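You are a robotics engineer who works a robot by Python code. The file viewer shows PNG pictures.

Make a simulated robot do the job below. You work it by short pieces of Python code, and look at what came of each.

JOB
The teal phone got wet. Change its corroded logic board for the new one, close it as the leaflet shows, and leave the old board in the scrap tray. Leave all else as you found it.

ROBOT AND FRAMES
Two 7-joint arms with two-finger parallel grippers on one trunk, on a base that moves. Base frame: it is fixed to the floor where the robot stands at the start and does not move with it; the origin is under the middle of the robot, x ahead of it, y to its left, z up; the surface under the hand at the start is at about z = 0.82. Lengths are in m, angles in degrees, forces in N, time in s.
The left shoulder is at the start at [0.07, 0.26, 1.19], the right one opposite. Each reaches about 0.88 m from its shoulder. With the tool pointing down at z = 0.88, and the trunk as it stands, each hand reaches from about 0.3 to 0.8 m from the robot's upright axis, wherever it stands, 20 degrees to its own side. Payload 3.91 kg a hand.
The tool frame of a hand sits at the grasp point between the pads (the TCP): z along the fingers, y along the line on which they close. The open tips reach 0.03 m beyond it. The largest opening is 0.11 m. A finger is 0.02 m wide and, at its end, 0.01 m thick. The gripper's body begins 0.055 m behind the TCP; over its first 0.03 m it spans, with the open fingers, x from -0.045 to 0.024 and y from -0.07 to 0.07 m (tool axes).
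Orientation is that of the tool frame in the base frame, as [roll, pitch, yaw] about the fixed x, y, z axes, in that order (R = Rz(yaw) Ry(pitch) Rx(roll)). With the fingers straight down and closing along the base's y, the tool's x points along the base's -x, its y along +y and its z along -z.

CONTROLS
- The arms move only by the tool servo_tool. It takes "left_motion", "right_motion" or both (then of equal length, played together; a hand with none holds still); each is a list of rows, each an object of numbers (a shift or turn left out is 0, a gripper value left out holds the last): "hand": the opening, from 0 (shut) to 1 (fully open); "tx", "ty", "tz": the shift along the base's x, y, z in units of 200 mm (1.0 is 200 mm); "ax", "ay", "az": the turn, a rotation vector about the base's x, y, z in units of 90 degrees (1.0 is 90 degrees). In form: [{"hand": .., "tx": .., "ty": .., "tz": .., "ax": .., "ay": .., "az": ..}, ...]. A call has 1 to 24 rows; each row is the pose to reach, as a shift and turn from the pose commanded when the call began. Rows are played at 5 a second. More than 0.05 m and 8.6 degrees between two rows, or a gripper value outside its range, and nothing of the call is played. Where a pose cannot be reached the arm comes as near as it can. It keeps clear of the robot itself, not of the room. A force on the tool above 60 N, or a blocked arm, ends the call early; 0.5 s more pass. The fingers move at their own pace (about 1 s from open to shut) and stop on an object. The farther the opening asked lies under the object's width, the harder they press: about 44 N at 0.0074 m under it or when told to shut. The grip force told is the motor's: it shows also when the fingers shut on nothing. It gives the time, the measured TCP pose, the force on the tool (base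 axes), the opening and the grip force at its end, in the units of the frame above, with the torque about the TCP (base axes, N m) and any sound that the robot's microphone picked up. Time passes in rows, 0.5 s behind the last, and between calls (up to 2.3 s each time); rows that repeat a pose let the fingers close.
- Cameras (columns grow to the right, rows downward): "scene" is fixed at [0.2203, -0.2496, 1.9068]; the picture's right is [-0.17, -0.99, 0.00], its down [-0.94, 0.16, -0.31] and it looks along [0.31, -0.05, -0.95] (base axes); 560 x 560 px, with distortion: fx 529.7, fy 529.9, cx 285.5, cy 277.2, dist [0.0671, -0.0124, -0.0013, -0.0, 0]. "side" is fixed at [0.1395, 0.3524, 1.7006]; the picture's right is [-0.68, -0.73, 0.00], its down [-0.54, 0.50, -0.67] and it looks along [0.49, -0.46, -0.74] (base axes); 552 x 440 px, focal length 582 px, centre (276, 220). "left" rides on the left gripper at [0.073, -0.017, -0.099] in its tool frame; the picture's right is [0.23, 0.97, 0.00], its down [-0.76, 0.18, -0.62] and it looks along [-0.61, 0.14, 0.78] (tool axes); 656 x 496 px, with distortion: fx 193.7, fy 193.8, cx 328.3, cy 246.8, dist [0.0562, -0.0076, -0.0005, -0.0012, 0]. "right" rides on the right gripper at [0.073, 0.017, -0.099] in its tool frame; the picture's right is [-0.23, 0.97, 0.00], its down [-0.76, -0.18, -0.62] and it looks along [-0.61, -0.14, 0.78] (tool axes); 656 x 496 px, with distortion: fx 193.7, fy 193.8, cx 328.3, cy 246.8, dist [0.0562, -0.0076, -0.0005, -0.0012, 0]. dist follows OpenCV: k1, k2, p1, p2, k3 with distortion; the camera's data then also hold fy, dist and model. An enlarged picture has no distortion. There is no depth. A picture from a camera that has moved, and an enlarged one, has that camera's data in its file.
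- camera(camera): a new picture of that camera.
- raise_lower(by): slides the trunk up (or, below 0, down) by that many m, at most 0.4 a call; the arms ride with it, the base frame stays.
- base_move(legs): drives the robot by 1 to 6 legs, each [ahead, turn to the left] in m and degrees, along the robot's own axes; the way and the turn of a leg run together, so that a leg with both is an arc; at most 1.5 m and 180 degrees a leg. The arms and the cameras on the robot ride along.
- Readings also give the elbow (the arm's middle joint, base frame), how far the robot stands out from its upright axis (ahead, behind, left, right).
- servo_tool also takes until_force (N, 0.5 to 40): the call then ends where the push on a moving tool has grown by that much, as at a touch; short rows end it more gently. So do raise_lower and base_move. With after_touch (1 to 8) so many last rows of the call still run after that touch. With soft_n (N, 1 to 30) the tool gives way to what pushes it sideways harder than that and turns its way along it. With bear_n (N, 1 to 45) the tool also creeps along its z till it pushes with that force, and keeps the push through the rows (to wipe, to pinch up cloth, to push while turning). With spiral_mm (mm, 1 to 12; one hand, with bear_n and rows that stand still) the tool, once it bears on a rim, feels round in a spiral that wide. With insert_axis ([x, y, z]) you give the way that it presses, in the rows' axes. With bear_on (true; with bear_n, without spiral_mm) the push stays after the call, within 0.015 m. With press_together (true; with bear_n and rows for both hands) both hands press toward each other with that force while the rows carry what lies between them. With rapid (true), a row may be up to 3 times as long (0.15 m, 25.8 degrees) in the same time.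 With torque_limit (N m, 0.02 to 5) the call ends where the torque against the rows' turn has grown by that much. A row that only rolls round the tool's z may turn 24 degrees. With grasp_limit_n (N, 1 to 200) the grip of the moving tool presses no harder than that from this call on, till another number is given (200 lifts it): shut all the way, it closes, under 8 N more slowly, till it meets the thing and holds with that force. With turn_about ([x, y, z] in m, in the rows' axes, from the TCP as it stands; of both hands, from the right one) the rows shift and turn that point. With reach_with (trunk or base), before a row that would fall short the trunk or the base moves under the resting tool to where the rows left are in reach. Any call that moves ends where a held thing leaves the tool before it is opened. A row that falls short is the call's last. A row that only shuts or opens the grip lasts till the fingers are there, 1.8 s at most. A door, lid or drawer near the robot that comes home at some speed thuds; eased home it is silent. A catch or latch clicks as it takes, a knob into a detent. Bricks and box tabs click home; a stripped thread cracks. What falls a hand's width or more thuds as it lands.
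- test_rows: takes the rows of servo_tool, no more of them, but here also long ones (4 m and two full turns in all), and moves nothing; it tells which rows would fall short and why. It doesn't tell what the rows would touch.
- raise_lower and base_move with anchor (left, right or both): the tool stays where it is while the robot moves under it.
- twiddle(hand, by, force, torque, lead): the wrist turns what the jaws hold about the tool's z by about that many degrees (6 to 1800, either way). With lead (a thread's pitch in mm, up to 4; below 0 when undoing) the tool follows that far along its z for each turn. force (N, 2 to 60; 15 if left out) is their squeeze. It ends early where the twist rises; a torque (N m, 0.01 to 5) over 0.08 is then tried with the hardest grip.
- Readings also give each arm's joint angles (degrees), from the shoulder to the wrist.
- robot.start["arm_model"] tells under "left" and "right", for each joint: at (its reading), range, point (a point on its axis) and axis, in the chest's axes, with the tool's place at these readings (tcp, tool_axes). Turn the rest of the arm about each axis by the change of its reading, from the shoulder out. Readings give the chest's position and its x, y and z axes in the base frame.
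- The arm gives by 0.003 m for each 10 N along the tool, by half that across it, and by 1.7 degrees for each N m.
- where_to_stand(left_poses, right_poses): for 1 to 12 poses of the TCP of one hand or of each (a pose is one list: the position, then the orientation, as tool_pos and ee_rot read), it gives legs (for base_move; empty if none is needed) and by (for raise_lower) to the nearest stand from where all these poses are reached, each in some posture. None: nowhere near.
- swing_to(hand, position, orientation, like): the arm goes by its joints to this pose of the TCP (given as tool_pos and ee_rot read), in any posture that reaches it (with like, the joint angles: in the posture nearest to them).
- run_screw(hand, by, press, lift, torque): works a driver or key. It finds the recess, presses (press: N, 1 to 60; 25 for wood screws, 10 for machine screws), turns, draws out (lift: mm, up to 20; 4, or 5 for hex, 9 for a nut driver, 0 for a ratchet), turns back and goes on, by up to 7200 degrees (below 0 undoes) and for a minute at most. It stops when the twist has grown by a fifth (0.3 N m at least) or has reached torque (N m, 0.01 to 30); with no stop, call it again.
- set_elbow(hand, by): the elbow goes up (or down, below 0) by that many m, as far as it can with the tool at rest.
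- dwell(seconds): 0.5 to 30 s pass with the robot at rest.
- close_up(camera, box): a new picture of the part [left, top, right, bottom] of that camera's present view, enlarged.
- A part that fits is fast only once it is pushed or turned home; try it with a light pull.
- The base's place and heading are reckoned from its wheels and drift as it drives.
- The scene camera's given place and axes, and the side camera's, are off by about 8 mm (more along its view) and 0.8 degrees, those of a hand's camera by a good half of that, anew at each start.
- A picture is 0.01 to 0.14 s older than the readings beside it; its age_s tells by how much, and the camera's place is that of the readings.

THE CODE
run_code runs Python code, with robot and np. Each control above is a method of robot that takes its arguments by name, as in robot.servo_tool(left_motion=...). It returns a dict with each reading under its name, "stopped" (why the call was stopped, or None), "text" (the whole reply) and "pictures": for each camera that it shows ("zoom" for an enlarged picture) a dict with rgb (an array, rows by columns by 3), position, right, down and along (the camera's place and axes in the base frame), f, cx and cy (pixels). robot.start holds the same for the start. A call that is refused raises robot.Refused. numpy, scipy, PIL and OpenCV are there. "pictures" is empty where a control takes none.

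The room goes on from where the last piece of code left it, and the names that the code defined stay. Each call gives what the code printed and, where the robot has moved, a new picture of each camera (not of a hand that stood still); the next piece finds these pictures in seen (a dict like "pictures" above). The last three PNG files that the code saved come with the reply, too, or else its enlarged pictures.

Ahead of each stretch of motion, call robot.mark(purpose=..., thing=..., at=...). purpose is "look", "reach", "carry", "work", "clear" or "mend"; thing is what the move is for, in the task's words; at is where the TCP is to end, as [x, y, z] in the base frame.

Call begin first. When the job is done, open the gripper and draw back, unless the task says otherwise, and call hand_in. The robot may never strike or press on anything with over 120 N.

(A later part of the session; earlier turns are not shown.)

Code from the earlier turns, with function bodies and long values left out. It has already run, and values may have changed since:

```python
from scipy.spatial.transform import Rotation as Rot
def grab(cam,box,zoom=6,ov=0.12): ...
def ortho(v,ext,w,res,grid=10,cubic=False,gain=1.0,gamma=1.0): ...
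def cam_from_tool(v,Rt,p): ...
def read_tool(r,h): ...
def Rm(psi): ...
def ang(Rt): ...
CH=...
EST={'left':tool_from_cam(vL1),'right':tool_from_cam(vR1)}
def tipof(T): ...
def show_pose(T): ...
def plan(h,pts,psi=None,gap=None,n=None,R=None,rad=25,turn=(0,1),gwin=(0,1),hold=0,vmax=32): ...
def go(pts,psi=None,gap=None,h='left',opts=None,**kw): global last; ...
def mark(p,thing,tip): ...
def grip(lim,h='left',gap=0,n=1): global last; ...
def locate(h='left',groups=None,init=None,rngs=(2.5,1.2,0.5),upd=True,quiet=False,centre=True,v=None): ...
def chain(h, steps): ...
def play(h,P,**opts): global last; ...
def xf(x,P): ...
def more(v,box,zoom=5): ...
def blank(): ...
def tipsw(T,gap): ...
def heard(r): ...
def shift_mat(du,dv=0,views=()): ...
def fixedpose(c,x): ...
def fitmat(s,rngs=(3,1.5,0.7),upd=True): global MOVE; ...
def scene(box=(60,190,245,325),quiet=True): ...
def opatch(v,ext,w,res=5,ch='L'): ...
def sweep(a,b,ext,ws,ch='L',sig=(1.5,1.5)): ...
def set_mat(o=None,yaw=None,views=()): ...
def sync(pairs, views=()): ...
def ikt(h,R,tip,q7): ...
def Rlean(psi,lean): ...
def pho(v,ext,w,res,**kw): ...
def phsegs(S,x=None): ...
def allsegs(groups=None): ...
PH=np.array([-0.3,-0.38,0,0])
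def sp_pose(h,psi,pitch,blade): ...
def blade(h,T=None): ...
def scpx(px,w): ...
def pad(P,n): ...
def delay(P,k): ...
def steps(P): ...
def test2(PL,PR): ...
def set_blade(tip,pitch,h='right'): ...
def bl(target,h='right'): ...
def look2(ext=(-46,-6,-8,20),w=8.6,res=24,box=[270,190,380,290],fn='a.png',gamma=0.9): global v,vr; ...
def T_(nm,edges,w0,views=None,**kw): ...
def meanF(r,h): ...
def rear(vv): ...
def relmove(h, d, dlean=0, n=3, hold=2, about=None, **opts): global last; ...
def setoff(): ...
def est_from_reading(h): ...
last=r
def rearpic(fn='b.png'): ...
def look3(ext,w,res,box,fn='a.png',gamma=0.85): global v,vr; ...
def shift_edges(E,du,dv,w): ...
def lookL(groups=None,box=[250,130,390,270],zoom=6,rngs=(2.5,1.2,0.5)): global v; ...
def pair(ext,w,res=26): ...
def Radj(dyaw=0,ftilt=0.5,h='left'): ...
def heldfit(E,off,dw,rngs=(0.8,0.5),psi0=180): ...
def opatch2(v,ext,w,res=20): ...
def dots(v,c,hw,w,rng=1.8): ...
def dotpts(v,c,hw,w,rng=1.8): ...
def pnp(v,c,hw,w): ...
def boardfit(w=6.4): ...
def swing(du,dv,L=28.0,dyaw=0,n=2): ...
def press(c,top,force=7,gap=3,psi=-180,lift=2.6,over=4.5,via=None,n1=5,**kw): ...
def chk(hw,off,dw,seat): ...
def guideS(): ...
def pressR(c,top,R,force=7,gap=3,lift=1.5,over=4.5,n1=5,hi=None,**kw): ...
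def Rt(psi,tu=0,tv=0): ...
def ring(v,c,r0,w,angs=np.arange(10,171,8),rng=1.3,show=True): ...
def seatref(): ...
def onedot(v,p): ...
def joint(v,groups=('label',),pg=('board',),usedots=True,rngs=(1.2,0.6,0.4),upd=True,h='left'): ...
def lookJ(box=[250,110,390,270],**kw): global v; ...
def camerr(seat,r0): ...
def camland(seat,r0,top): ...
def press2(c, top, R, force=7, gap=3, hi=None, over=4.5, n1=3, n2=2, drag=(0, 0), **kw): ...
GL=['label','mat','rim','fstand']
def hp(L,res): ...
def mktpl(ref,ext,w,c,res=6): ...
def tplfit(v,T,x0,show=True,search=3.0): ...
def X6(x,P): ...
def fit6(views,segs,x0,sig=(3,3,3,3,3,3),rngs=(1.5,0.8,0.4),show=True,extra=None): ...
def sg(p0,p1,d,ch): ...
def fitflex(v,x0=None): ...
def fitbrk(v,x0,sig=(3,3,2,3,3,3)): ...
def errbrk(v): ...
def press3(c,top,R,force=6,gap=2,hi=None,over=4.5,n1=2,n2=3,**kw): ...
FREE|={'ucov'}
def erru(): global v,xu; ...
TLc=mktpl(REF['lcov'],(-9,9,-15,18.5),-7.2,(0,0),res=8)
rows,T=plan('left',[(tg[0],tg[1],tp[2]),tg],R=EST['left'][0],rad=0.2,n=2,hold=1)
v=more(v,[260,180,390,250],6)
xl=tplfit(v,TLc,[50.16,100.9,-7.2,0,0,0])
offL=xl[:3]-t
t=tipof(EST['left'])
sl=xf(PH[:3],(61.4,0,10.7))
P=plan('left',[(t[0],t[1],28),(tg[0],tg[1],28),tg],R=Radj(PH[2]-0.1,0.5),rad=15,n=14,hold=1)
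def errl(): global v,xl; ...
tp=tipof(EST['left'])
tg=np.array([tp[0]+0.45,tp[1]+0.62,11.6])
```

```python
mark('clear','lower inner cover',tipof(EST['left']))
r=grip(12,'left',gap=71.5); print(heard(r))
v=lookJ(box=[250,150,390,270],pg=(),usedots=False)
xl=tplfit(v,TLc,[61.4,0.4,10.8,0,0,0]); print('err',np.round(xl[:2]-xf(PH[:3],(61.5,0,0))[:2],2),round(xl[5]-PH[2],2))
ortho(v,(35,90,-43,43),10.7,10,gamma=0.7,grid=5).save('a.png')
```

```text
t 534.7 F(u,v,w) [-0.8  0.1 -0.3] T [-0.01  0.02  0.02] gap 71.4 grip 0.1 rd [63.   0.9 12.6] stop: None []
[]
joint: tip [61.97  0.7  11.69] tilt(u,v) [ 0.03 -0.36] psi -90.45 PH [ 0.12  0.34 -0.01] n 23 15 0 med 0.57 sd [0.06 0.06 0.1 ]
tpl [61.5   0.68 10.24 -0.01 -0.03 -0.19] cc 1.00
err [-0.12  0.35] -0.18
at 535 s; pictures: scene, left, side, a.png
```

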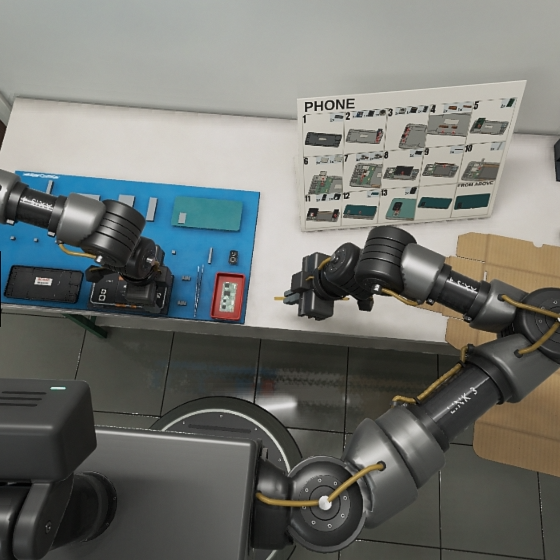

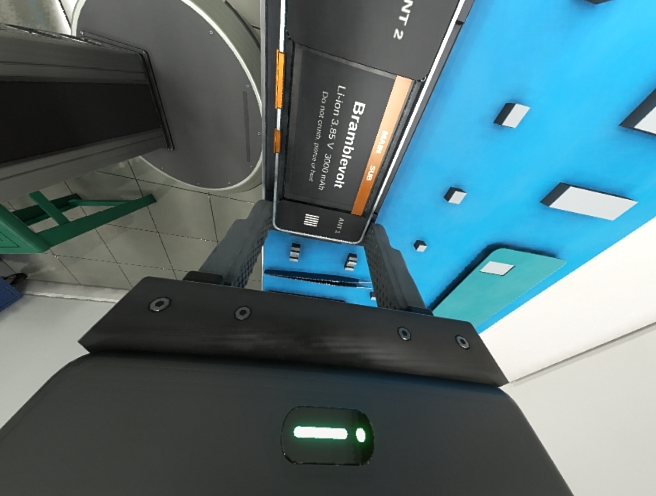

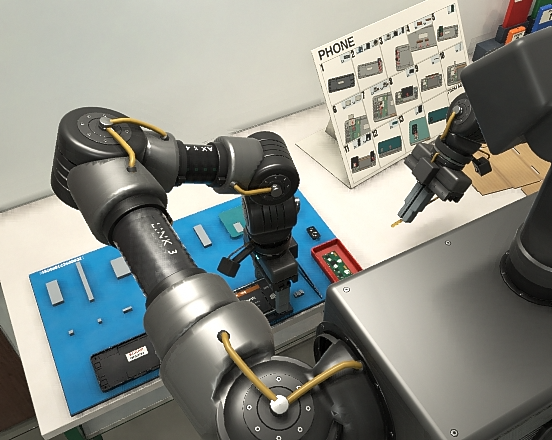

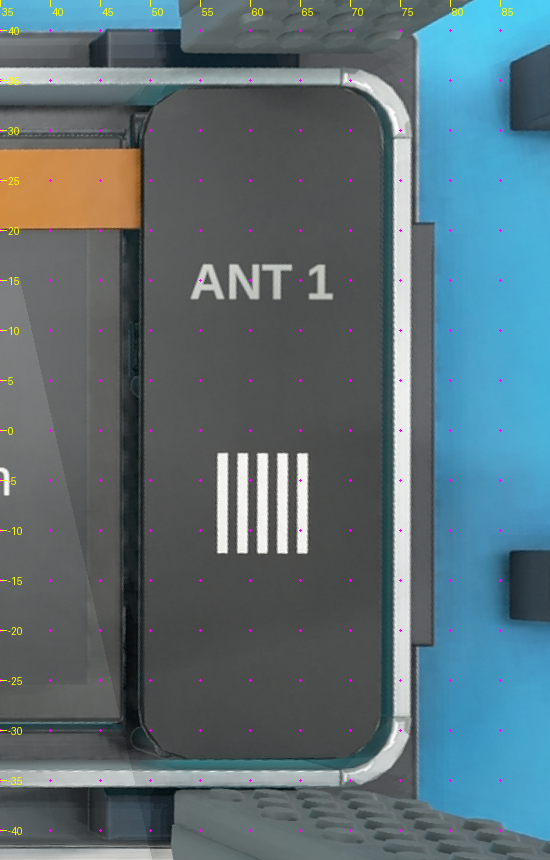

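```python
mark('work','lower inner cover',[60.6,-7,10.7])
t=tipof(EST['left']); c=(60.6,-7); hi=13.8
P=chain('left',[dict(pts=[(t[0],t[1],hi)],n=1),dict(pts=[(c[0],c[1],hi)],R=Rm(-90),gap=4,n=6,gwin=(0,0.3)),dict(pts=[(c[0],c[1],11.5),(c[0],c[1],6.4)],rad=0.3,n=4,gap=4)])
r=play('left',P,until_force=6,grasp_limit_n=200); print(heard(r))
EST['left']=(P[1][0],np.array([c[0],c[1],11.1])-30*P[1][0][:,2])
v=lookJ(box=[250,150,390,270],pg=(),usedots=False)
ortho(v,(35,90,-43,43),10.7,10,gamma=0.7,grid=5).save('a.png')
```

```text
t 538.1 F(u,v,w) [-0.   0.8  0.4] T [-0.   -0.03  0.03] gap 5.1 grip 0.1 rd [60.4 -7.  10.7] stop: stopped in row 11 (left hand): the force on the tool changed by as much as was asked; the commanded pose now lies on the row's line, as far along as the tool got ['heard: snap', "stopped in row 11 (left hand): the force on the tool changed by as much as was asked; the commanded pose now lies on the row's line, as far along as the tool got"]
['heard: snap']
joint: tip [61.04 -7.84 10.92] tilt(u,v) [-0.05  0.31] psi -89.95 PH [-0.03  0.35 -0.08] n 27 13 0 med 0.43 sd [0.05 0.05 0.08]
at 538 s; pictures: scene, left, side, a.png
```

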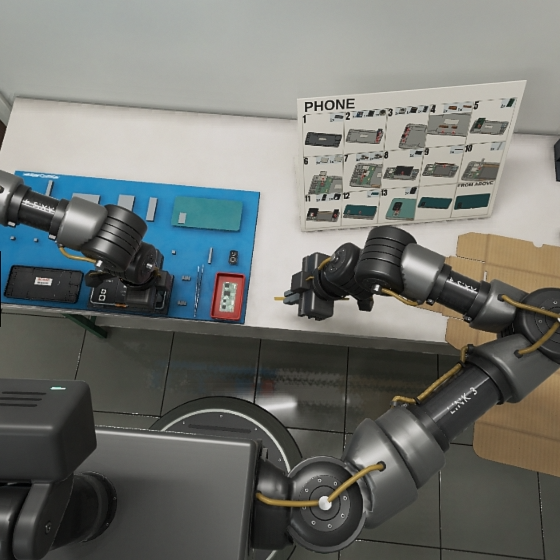

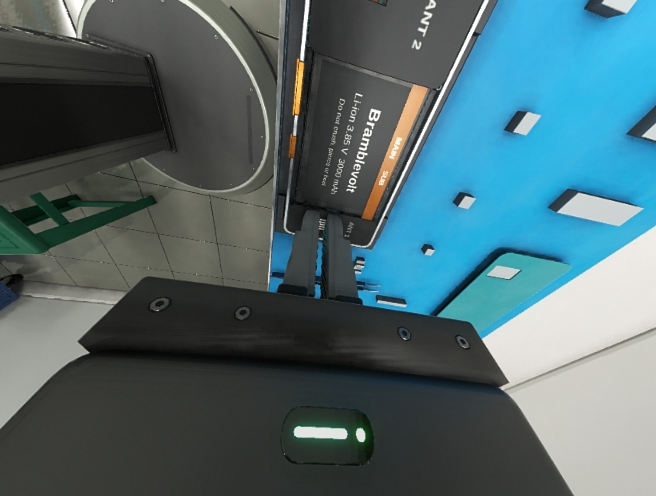

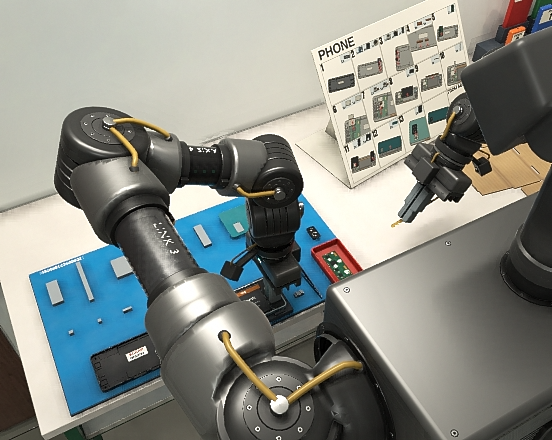

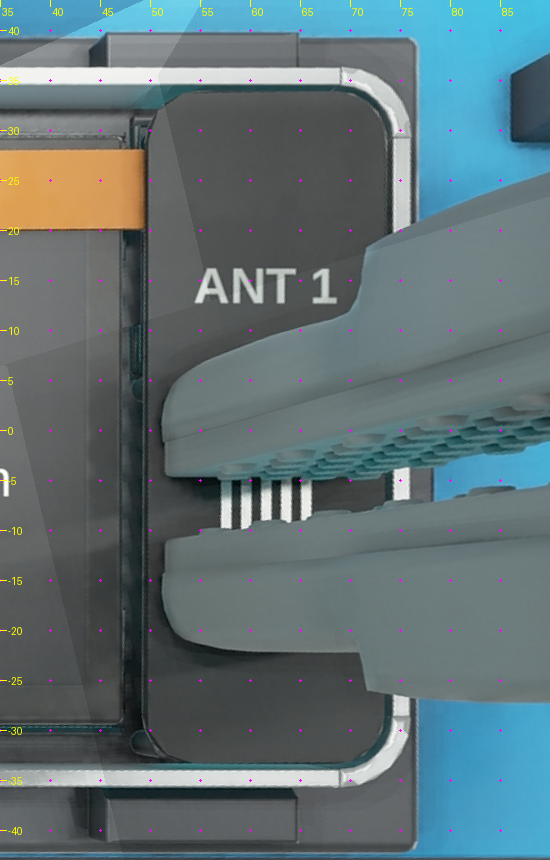

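```python
t=tipof(EST['left']); tg=np.array([136.0,193.5,5.5])
mark('reach','teal back cover',[136.0,193.5,0])
P=chain('left',[dict(pts=[(t[0],t[1],30),(tg[0],tg[1],30),tg],R=Rm(-90),gap=80,rad=16,n=16,hold=1,gwin=(0.1,0.55))]); print(steps(P))
r=play('left',P)
v=locate('left',GL); v=more(v,[240,90,400,280],6)
ortho(v,(50,220,148,240),1.0,7,gamma=0.8).save('a.png')
s=scene(); ortho(s,(-85,85,-45,45),10.7,7,gamma=0.7).save('b.png')
```

```text
(17, np.float64(22.0), np.float64(0.03))
t 541.6 F(u,v,w) [ 1.  -0.1 -0.6] T [-0.03  0.01  0.01] gap 80.1 grip 0.1 rd [136.2 194.1   5.7] stop: None []
left seen: tip [135.17 193.09   5.75] tilt(u,v) [ 0.28 -0.28] psi -89.73 | off est [-0.83 -0.41  0.25] | n 8 med 0.007 bad 0 sd 0.47 | rd [136.2 194.1   5.7]
at 542 s; pictures: scene, left, side, a.png, b.png
```

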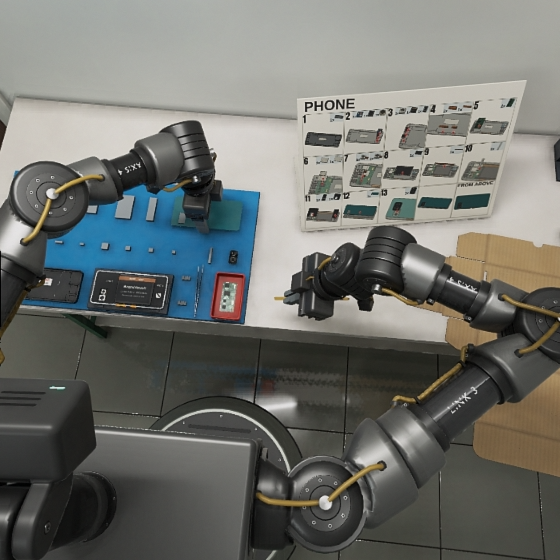

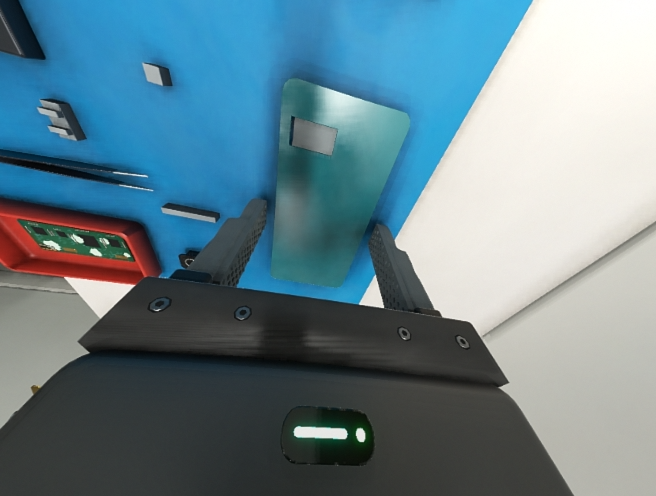

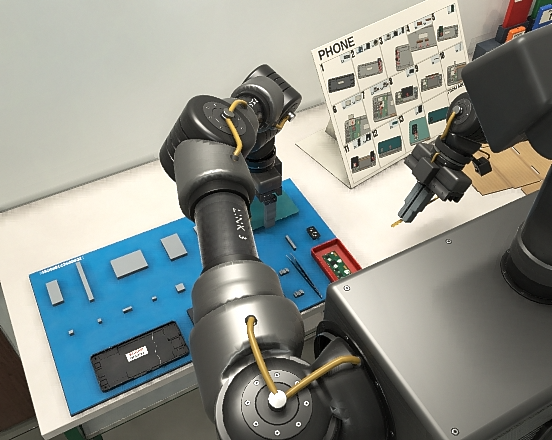

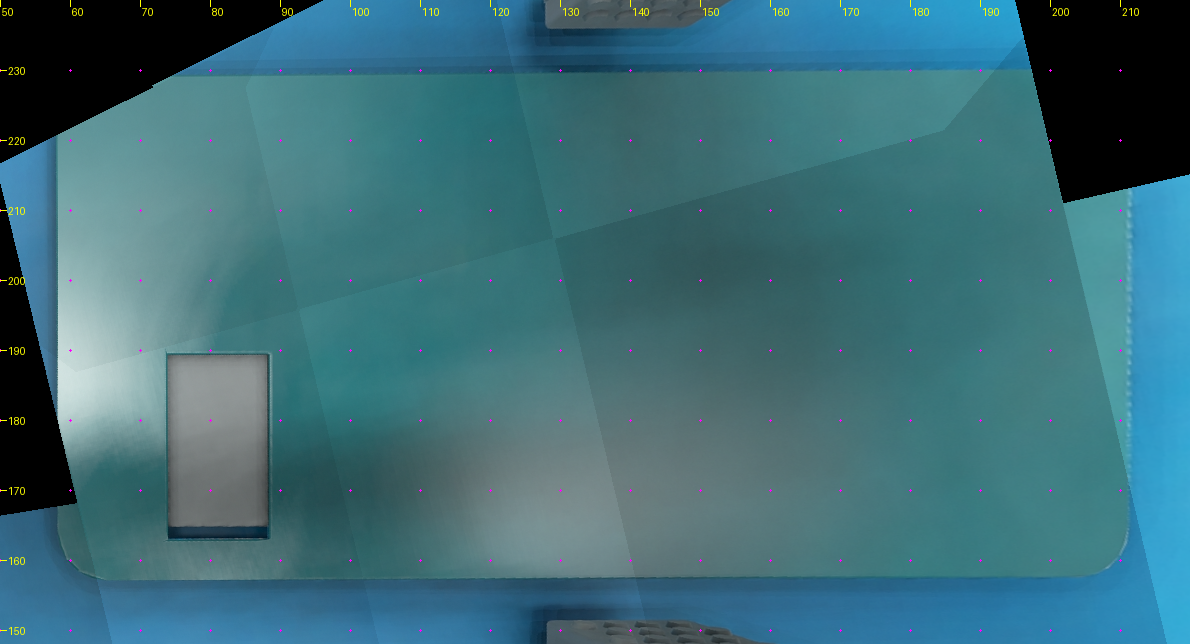

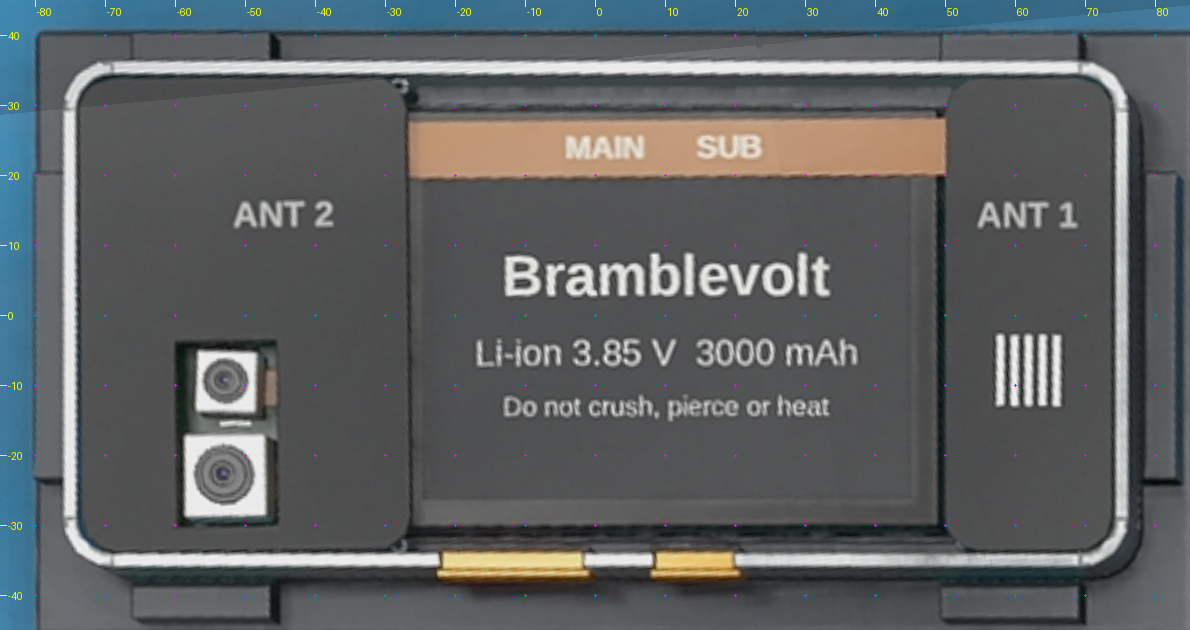

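```python
CH['GB']=lambda im: im[...,1]-im[...,2]
BK=[sg((a,s*36,0),(a+12,s*36,0),(0,-s,0),'GB') for s in (1,-1) for a in (-66,-50,-34,-18,10,26,42,54)]+[sg((s*76,a,0),(s*76,a+12,0),(-s,0,0),'GB') for s in (1,-1) for a in (-26,-13,1,14)]
v=more(v,[270,70,420,130],6); v=more(v,[260,230,370,295],6)
xb=fit6([v],BK,[134.4,193.6,1.0,0,0,0.2],sig=(3,3,3,2,2,3))
print('rel',np.round(xb[:3]-tipof(EST['left']),2), ang(read_tool(last,'left')[0]))
```

```text
fit6 [134.1  193.36   1.59   0.39  -0.33   0.24] sd [0.02 0.03 0.06 0.14 0.05 0.02] n 23 / 24 res []
rel [-1.07  0.27 -4.16] [ -0.0003   0.1    -89.852 ]
at 542 s; pictures: 4337_zoom.png, 4338_zoom.png, 4339_zoom.png
```

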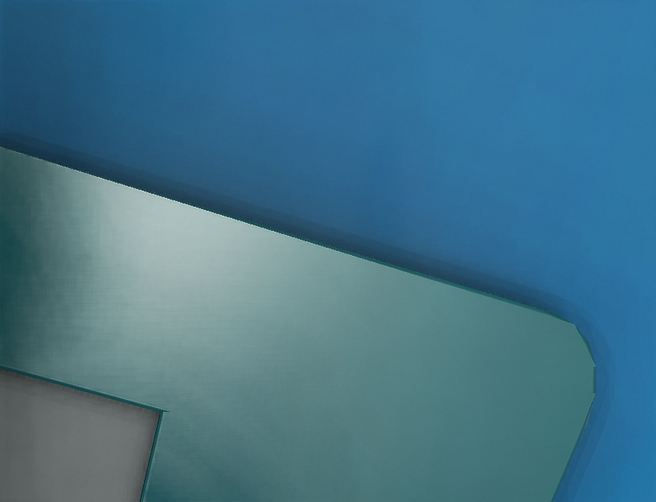

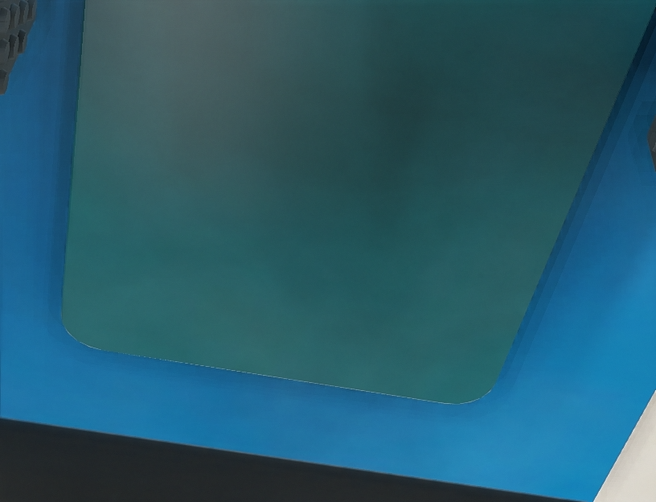

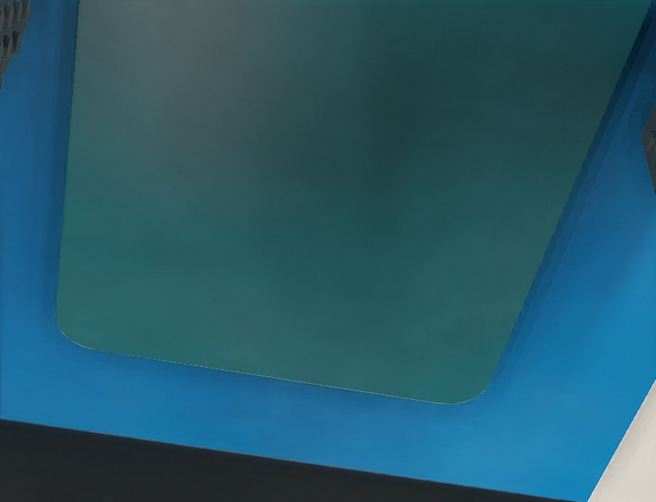

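```python
def relto(x,xt,h='left'):
    # re-express EST so that a part fitted at x stands at xt
    Ra=Rot.from_rotvec(np.radians(x[3:6])).as_matrix(); Rb_=Rot.from_rotvec(np.radians(xt[3:6])).as_matrix(); Q=Rb_@Ra.T
    EST[h]=(Q@EST[h][0],Q@(EST[h][1]-x[:3])+np.array(xt[:3],float)); print('rel pose:',show_pose(EST[h]))
XB=np.array([134.1,193.4,1.0,0,0,0.2]); relto(xb,XB)
tg=np.array([135.8,193.4,-0.4])
r=go([(tg[0],tg[1],2.2),tg],R=Radj(0,0.5),gap=77,rad=2,n=4,hold=1)
def lookB():
    global v
    v=grab('left',[260,70,420,295],5); cam_from_tool(v,*EST['left']); return v
v=lookB(); xb=fit6([v],BK,XB,sig=(3,3,3,2,2,3),rngs=(2.5,1.2,0.5)); relto(xb,XB)
ortho(v,(50,220,148,240),xb[2],5,gamma=0.8).save('a.png')
```

```text
rel pose: tip [135.19 193.15   5.16] tilt(u,v) [-0.11  0.06] psi -89.77
t 542.7 F(u,v,w) [ 0.6  0.7 -0.3] T [ 0.01 -0.01 -0.03] gap 77.0 grip 0.1 rd [138.2 194.5  -0.2] stop: None []
fit6 [134.04 192.92   0.78   0.03  -0.04   0.21] sd [0.02 0.03 0.06 0.14 0.05 0.02] n 22 / 24 res []
rel pose: tip [135.86 193.88  -0.18] tilt(u,v) [-0.08  0.07] psi -89.78
at 543 s; pictures: scene, left, side, a.png
```

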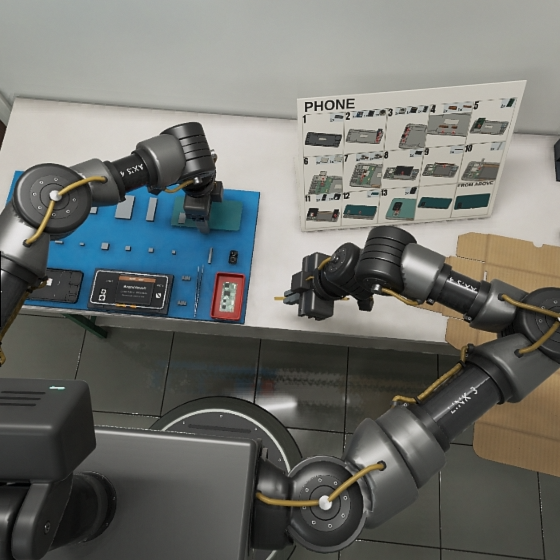

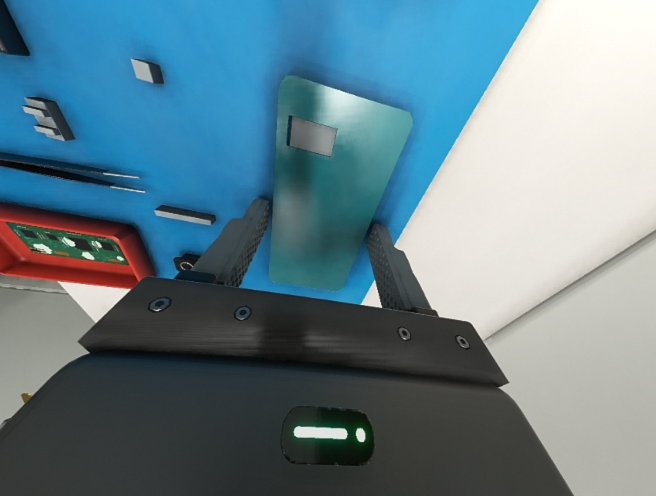

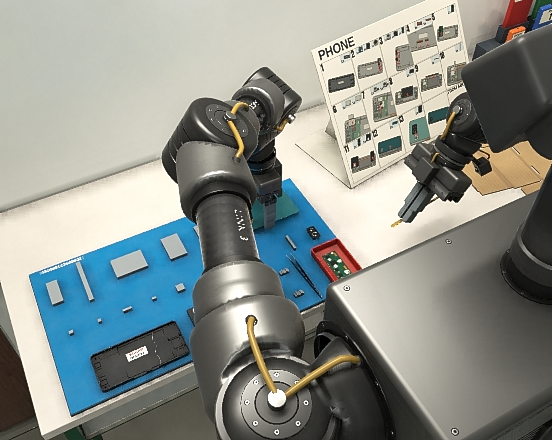

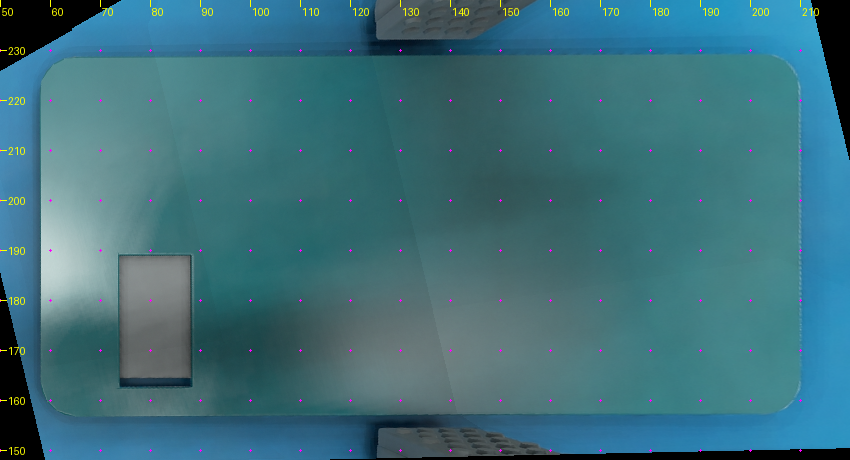

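```python
r=grip(16,'left',0,1)
v=lookB(); xb=fit6([v],BK,XB,sig=(3,3,3,2,2,3),rngs=(2.5,1.2,0.5)); print('rel',np.round(xb[:3]-tipof(EST['left']),2))
ortho(v,(50,220,148,240),xb[2],5,gamma=0.8).save('a.png')
```

```text
t 543.8 F(u,v,w) [-0.1  0.2  0.5] T [-0.02  0.02  0.05] gap 71.3 grip 12.7 rd [137.8 194.7  -0.5] stop: None []
fit6 [133.82 193.88   1.67   0.85   0.     0.23] sd [0.02 0.03 0.06 0.14 0.05 0.02] n 20 / 24 res []
rel [-2.04 -0.    1.85]
at 544 s; pictures: scene, left, side, a.png
```

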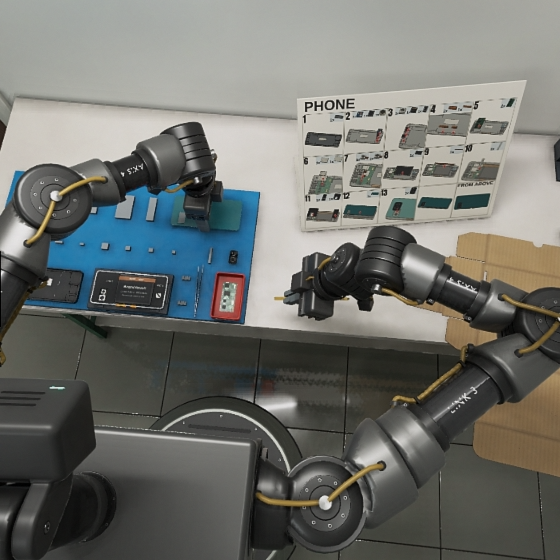

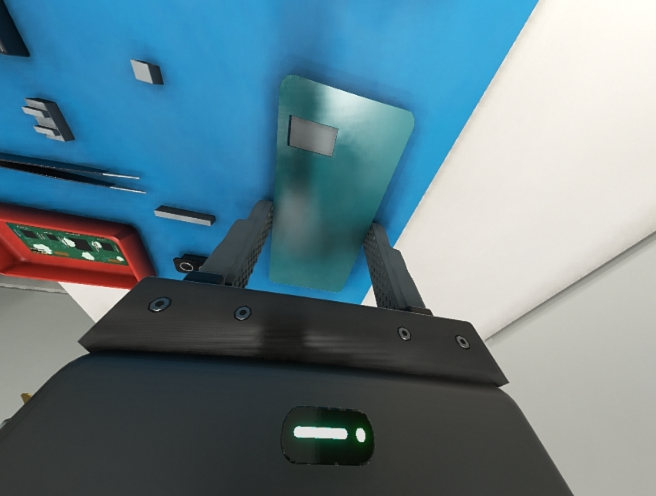

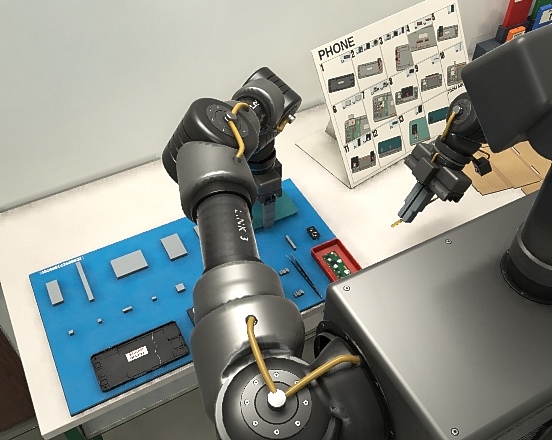

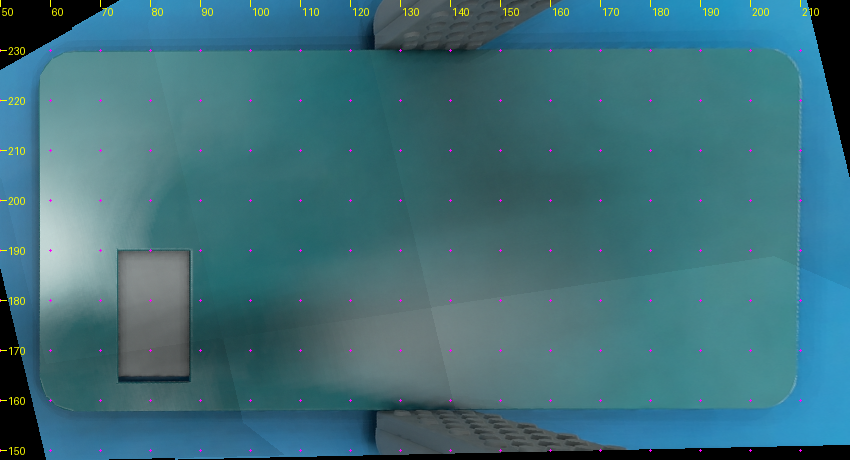

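```python
t=tipof(EST['left']); offB=xb[:3]-t; rotB=xb[3:]-np.r_[ang(EST['left'][0])[:2],ang(EST['left'][0])[2]+90]; print(offB,rotB)
sk=xf(PH[:3],(0,0,11.87)); tg=np.array([sk[0]-offB[0],sk[1]-offB[1],16.0])
mark('carry','teal back cover',[tg[0],tg[1],11.5])
P=plan('left',[(t[0],t[1],34),(tg[0],tg[1],34),tg],R=Radj(-xb[5]-0.03,0.5),rad=20,n=19,hold=1); print(steps(P))
r=play('left',P); FREE|={'back'}
PH0=PH.copy()
v=locate('left',['label','mat','fstand']); v=more(v,[255,70,420,295],5)
tp=tipof(EST['left']); BK2=[(s_[0],s_[1],s_[2],'GR',s_[4]) for s_ in BK]
xb=fit6([v],BK2,np.r_[tp+offB,0.9,0,0],sig=(1,1,1,1,1,1),rngs=(1.0,0.6,0.4))
ortho(v,(-85,85,-45,45),xb[2],7,gamma=0.8).save('a.png')
```

```text
[-2.0414 -0.      1.8478] [ 0.9329 -0.066   0.0062]
(20, np.float64(20.6), np.float64(0.02))
t 547.9 F(u,v,w) [1.  0.9 0.2] T [0.04 0.   0.  ] gap 71.3 grip 13.2 rd [ 2.1  1.5 15.7] stop: None []
left seen: tip [ 1.83  0.82 15.52] tilt(u,v) [-0.18  0.09] psi -89.92 | off est [-0.18  0.47 -0.48] | n 37 med 0.018 bad 0 sd 0.07 | rd [ 2.1  1.5 15.7]
fit6 [-0.24  0.79 17.24  0.87  0.13  0.06] sd [0.02 0.16 0.19 0.97 0.09 0.02] n 15 / 24 res []
at 548 s; pictures: scene, left, side, a.png
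```

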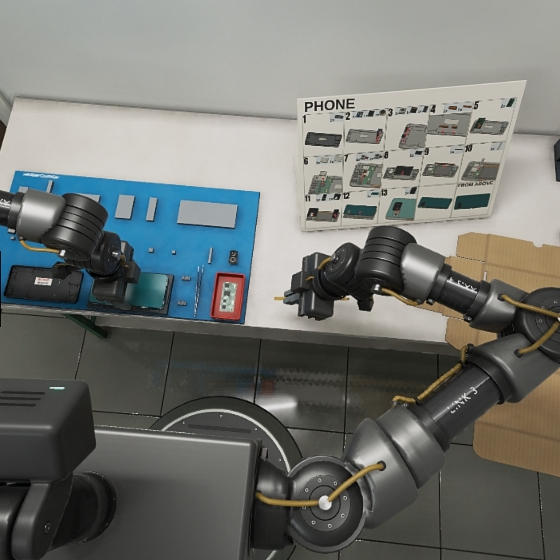

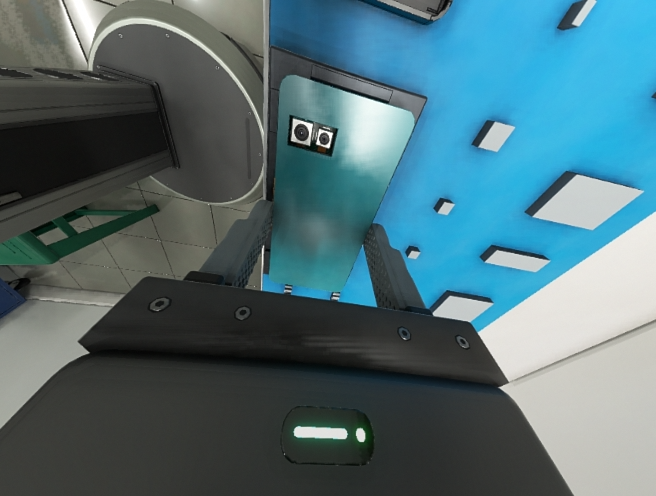

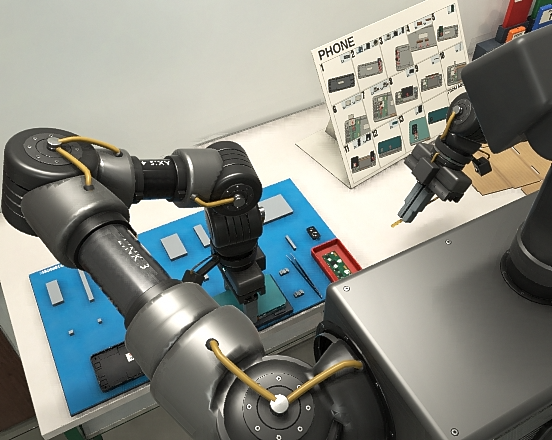

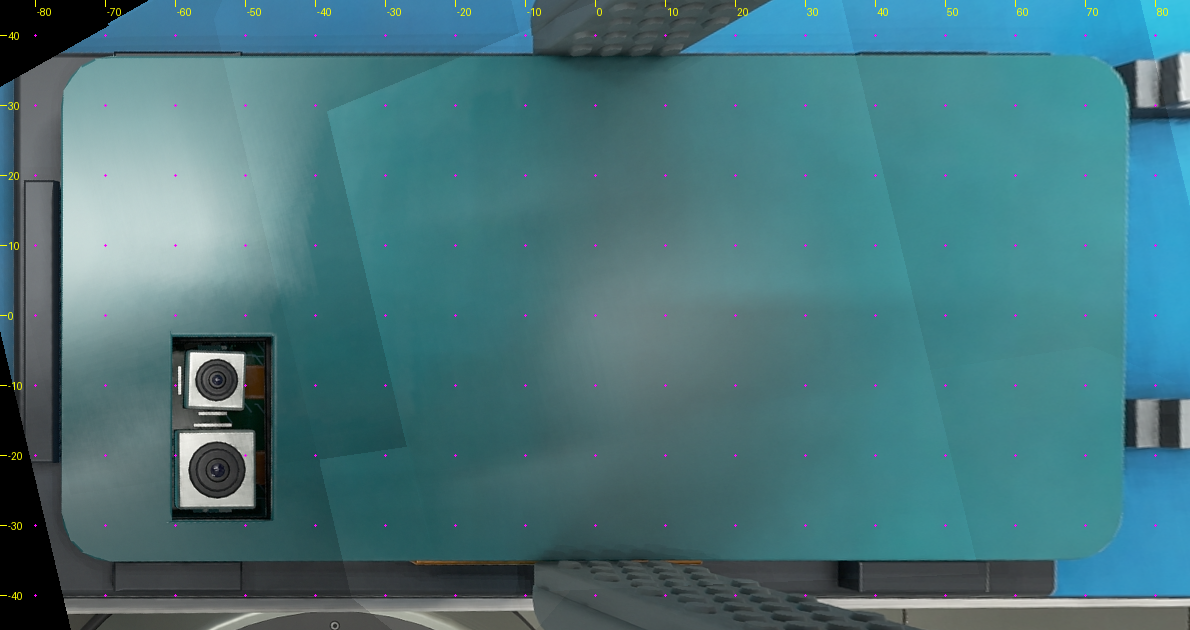

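```python
tp=tipof(EST['left']); tg=np.array([tp[0]+0.24,tp[1]-0.44,11.4])
r=go([(tg[0],tg[1],13.2),tg],R=Radj(-0.08,0.3),rad=1,n=4,hold=2)
def errb():
    global v,xb
    v=locate('left',['label','mat','fstand']); v=more(v,[255,70,420,295],5)
    tp=tipof(EST['left']); xb=fit6([v],BK2,np.r_[tp+offB,0.9,0,0],sig=(1,1,1,1,1,1),rngs=(1.0,0.6,0.4)); print('err',np.round(xb[:2]-PH[:2],2),round(xb[5]-PH[2],2))
    ortho(v,(-85,85,-45,45),xb[2],7,gamma=0.8).save('a.png')
errb()
```

```text
t 549.2 F(u,v,w) [-0.1 -0.3 -0.5] T [-0.01  0.01 -0.02] gap 71.3 grip 13.0 rd [ 1.8 -0.6 12.1] stop: None []
left seen: tip [ 2.28  0.11 12.54] tilt(u,v) [-0.2   0.09] psi -89.94 | off est [ 0.21 -0.28  1.14] | n 36 med 0.016 bad 0 sd 0.08 | rd [ 1.8 -0.6 12.1]
fit6 [ 0.2   0.09 14.34  0.88  0.03  0.06] sd [0.02 0.16 0.19 0.97 0.08 0.02] n 16 / 24 res []
err [ 0.23 -0.27] 0.14
at 549 s; pictures: scene, left, side, a.png
```

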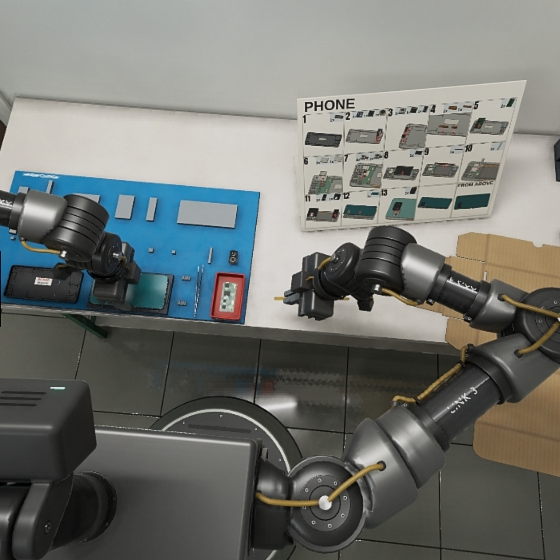

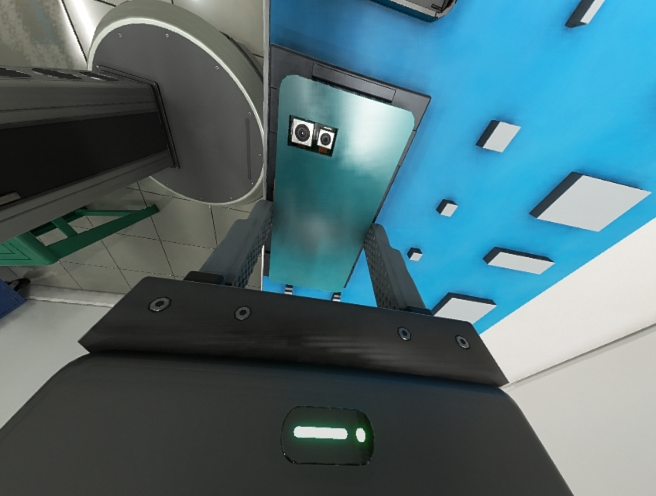

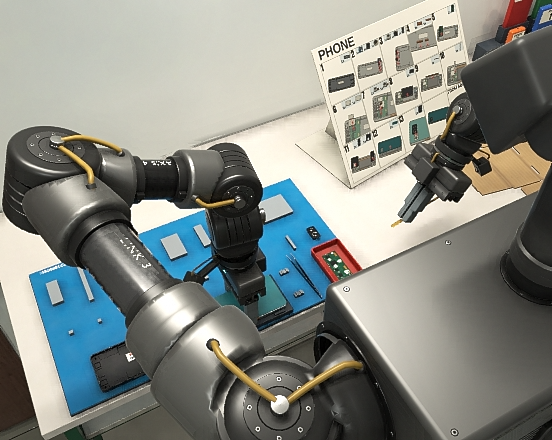

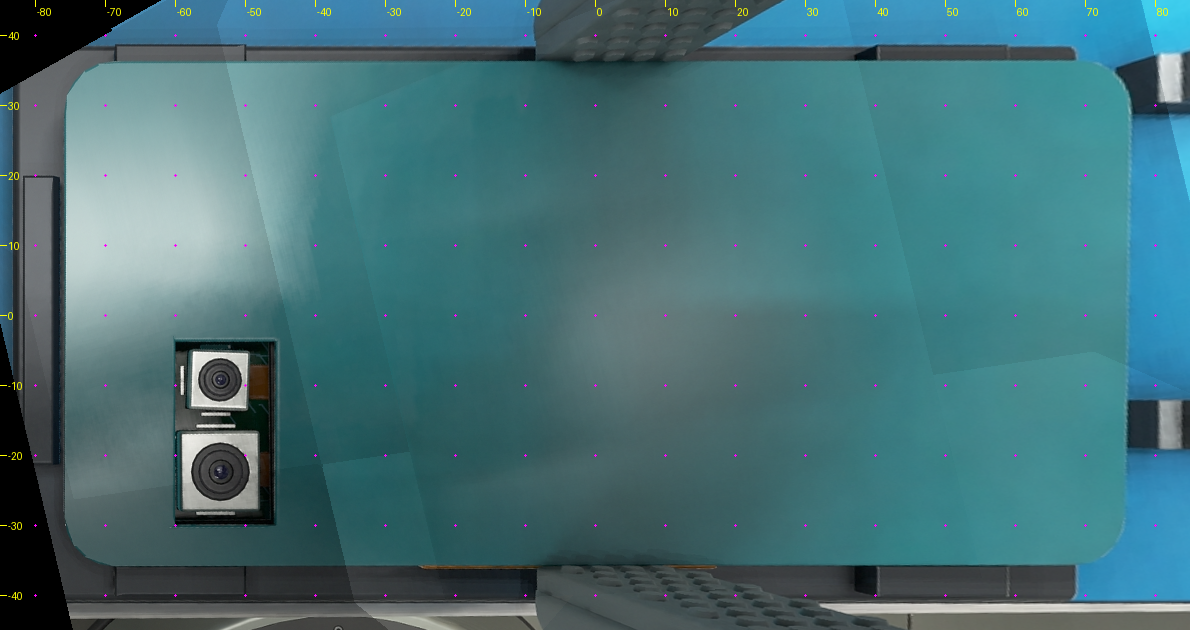

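```python
mark('clear','teal back cover',tipof(EST['left']))
r=grip(16,'left',gap=77); print(heard(r))
v=locate('left',['label','mat','fstand']); v=more(v,[255,70,420,295],5)
xb=fit6([v],BK2,[0.1,0.3,11.87,0,0,0],sig=(1,1,1,1,1,1),rngs=(1.5,0.8,0.4)); print('err',np.round(xb[:2]-PH[:2],2),round(xb[5]-PH[2],2))
ortho(v,(-85,85,-45,45),11.87,7,gamma=0.8).save('a.png')
```

```text
t 549.8 F(u,v,w) [ 0.2 -0.   1. ] T [ 0.   -0.01 -0.02] gap 77.3 grip 0.1 rd [ 3.  -0.3 13.2] stop: None []
[]
left seen: tip [ 1.46  0.27 12.32] tilt(u,v) [ 0.05 -0.08] psi -90.16 | off est [-0.83  0.16 -0.22] | n 36 med 0.019 bad 0 sd 0.08 | rd [ 3.  -0.3 13.2]
fit6 [ 0.33  0.03 11.8  -0.    0.07 -0.46] sd [0.03 0.15 0.23 0.96 0.08 0.02] n 20 / 24 res []
err [ 0.36 -0.32] -0.38
at 550 s; pictures: scene, left, side, a.png
```

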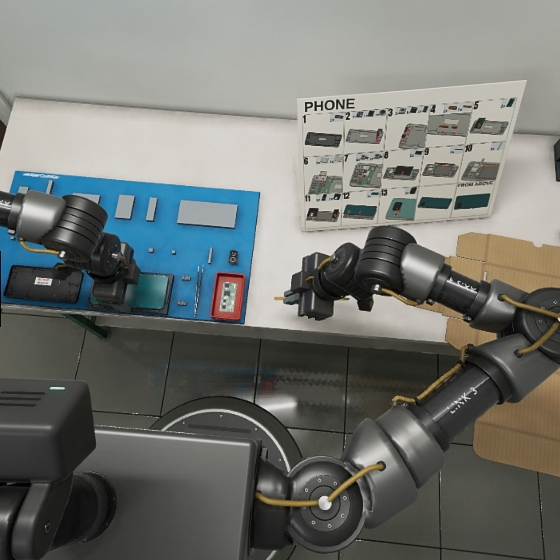

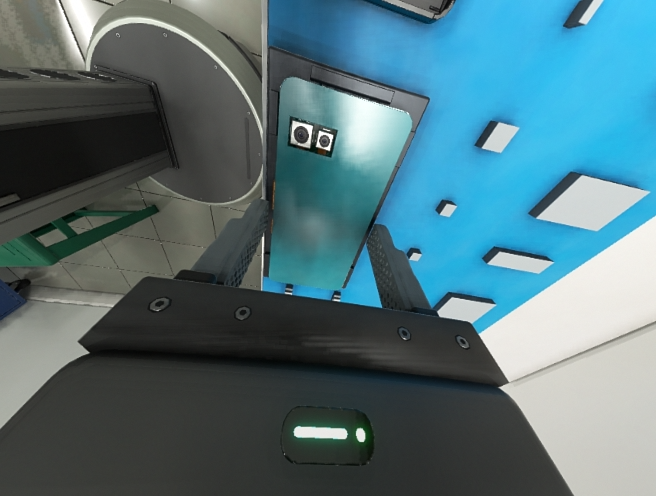

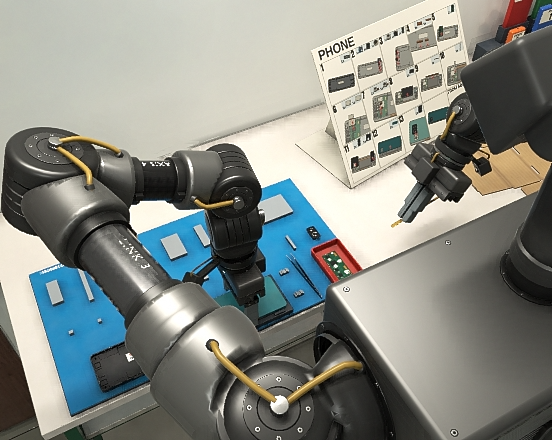

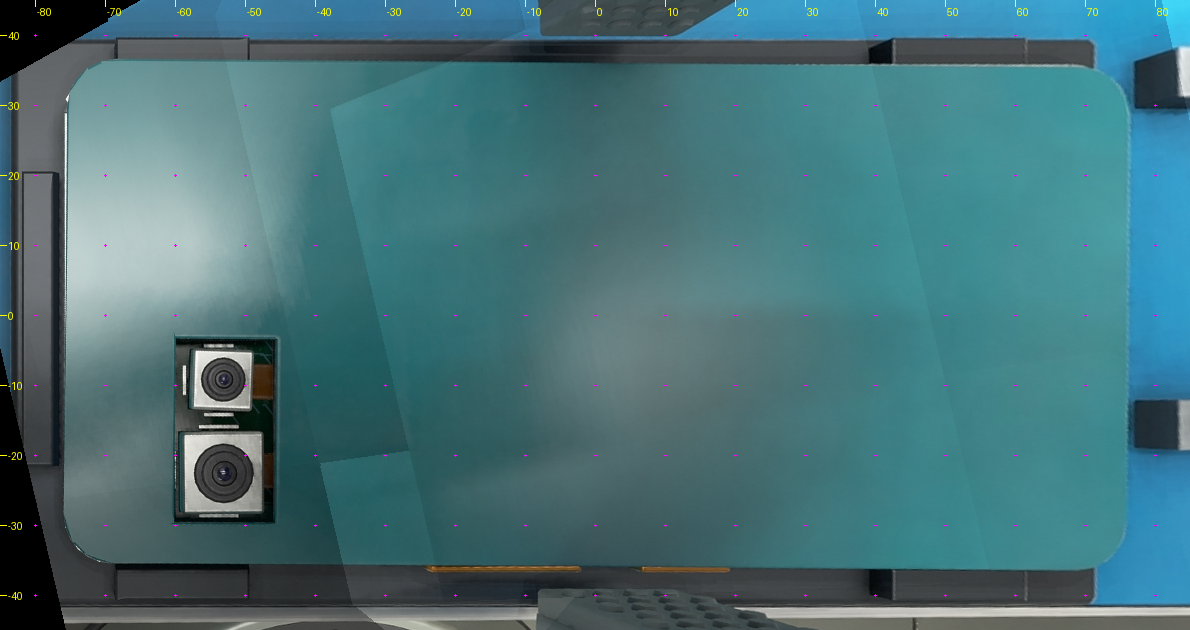

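```python
mark('work','teal back cover',[0.5,0.3,11.9])
t=tipof(EST['left']); c=(0.5,0.3); hi=15.0
P=chain('left',[dict(pts=[(t[0],t[1],hi)],n=2,hold=1),dict(pts=[(c[0],c[1],hi)],R=Rm(-90),gap=24,n=4,gwin=(0,0.3)),dict(pts=[(c[0],c[1],12.7),(c[0],c[1],6.0)],rad=0.3,n=4,gap=24)])
r=play('left',P,until_force=10,grasp_limit_n=200); print(heard(r))
EST['left']=(P[1][0],np.array([c[0],c[1],12.3])-30*P[1][0][:,2])
v=locate('left',['label','mat','fstand']); v=more(v,[255,70,420,295],5)
xb=fit6([v],BK2,[0.1,0.3,11.87,0,0,0],sig=(1,1,1,1,1,1),rngs=(1.5,0.8,0.4)); print('err',np.round(xb[:2]-PH[:2],2),round(xb[5]-PH[2],2))
ortho(v,(-85,85,-45,45),11.87,7,gamma=0.8).save('a.png')
```

```text
t 553.0 F(u,v,w) [ 0.  -0.5  0.9] T [ 0.02 -0.03  0.  ] gap 24.0 grip 0.0 rd [ 2.9 -0.3 13.2] stop: stopped in row 11 (left hand): the force on the tool changed by as much as was asked; the commanded pose now lies on the row's line, as far along as the tool got ['heard: snap', "stopped in row 11 (left hand): the force on the tool changed by as much as was asked; the commanded pose now lies on the row's line, as far along as the tool got"]
['heard: snap']
left seen: tip [ 1.26  0.34 12.28] tilt(u,v) [ 0.04 -0.01] psi -90.17 | off est [ 0.76  0.04 -0.02] | n 42 med 0.018 bad 0 sd 0.06 | rd [ 2.9 -0.3 13.2]
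fit6 [ 0.15  0.25 11.97  0.01 -0.1  -0.53] sd [0.02 0.16 0.28 0.96 0.24 0.06] n 12 / 24 res []
err [ 0.17 -0.1 ] -0.45
at 553 s; pictures: scene, left, side, a.png
```

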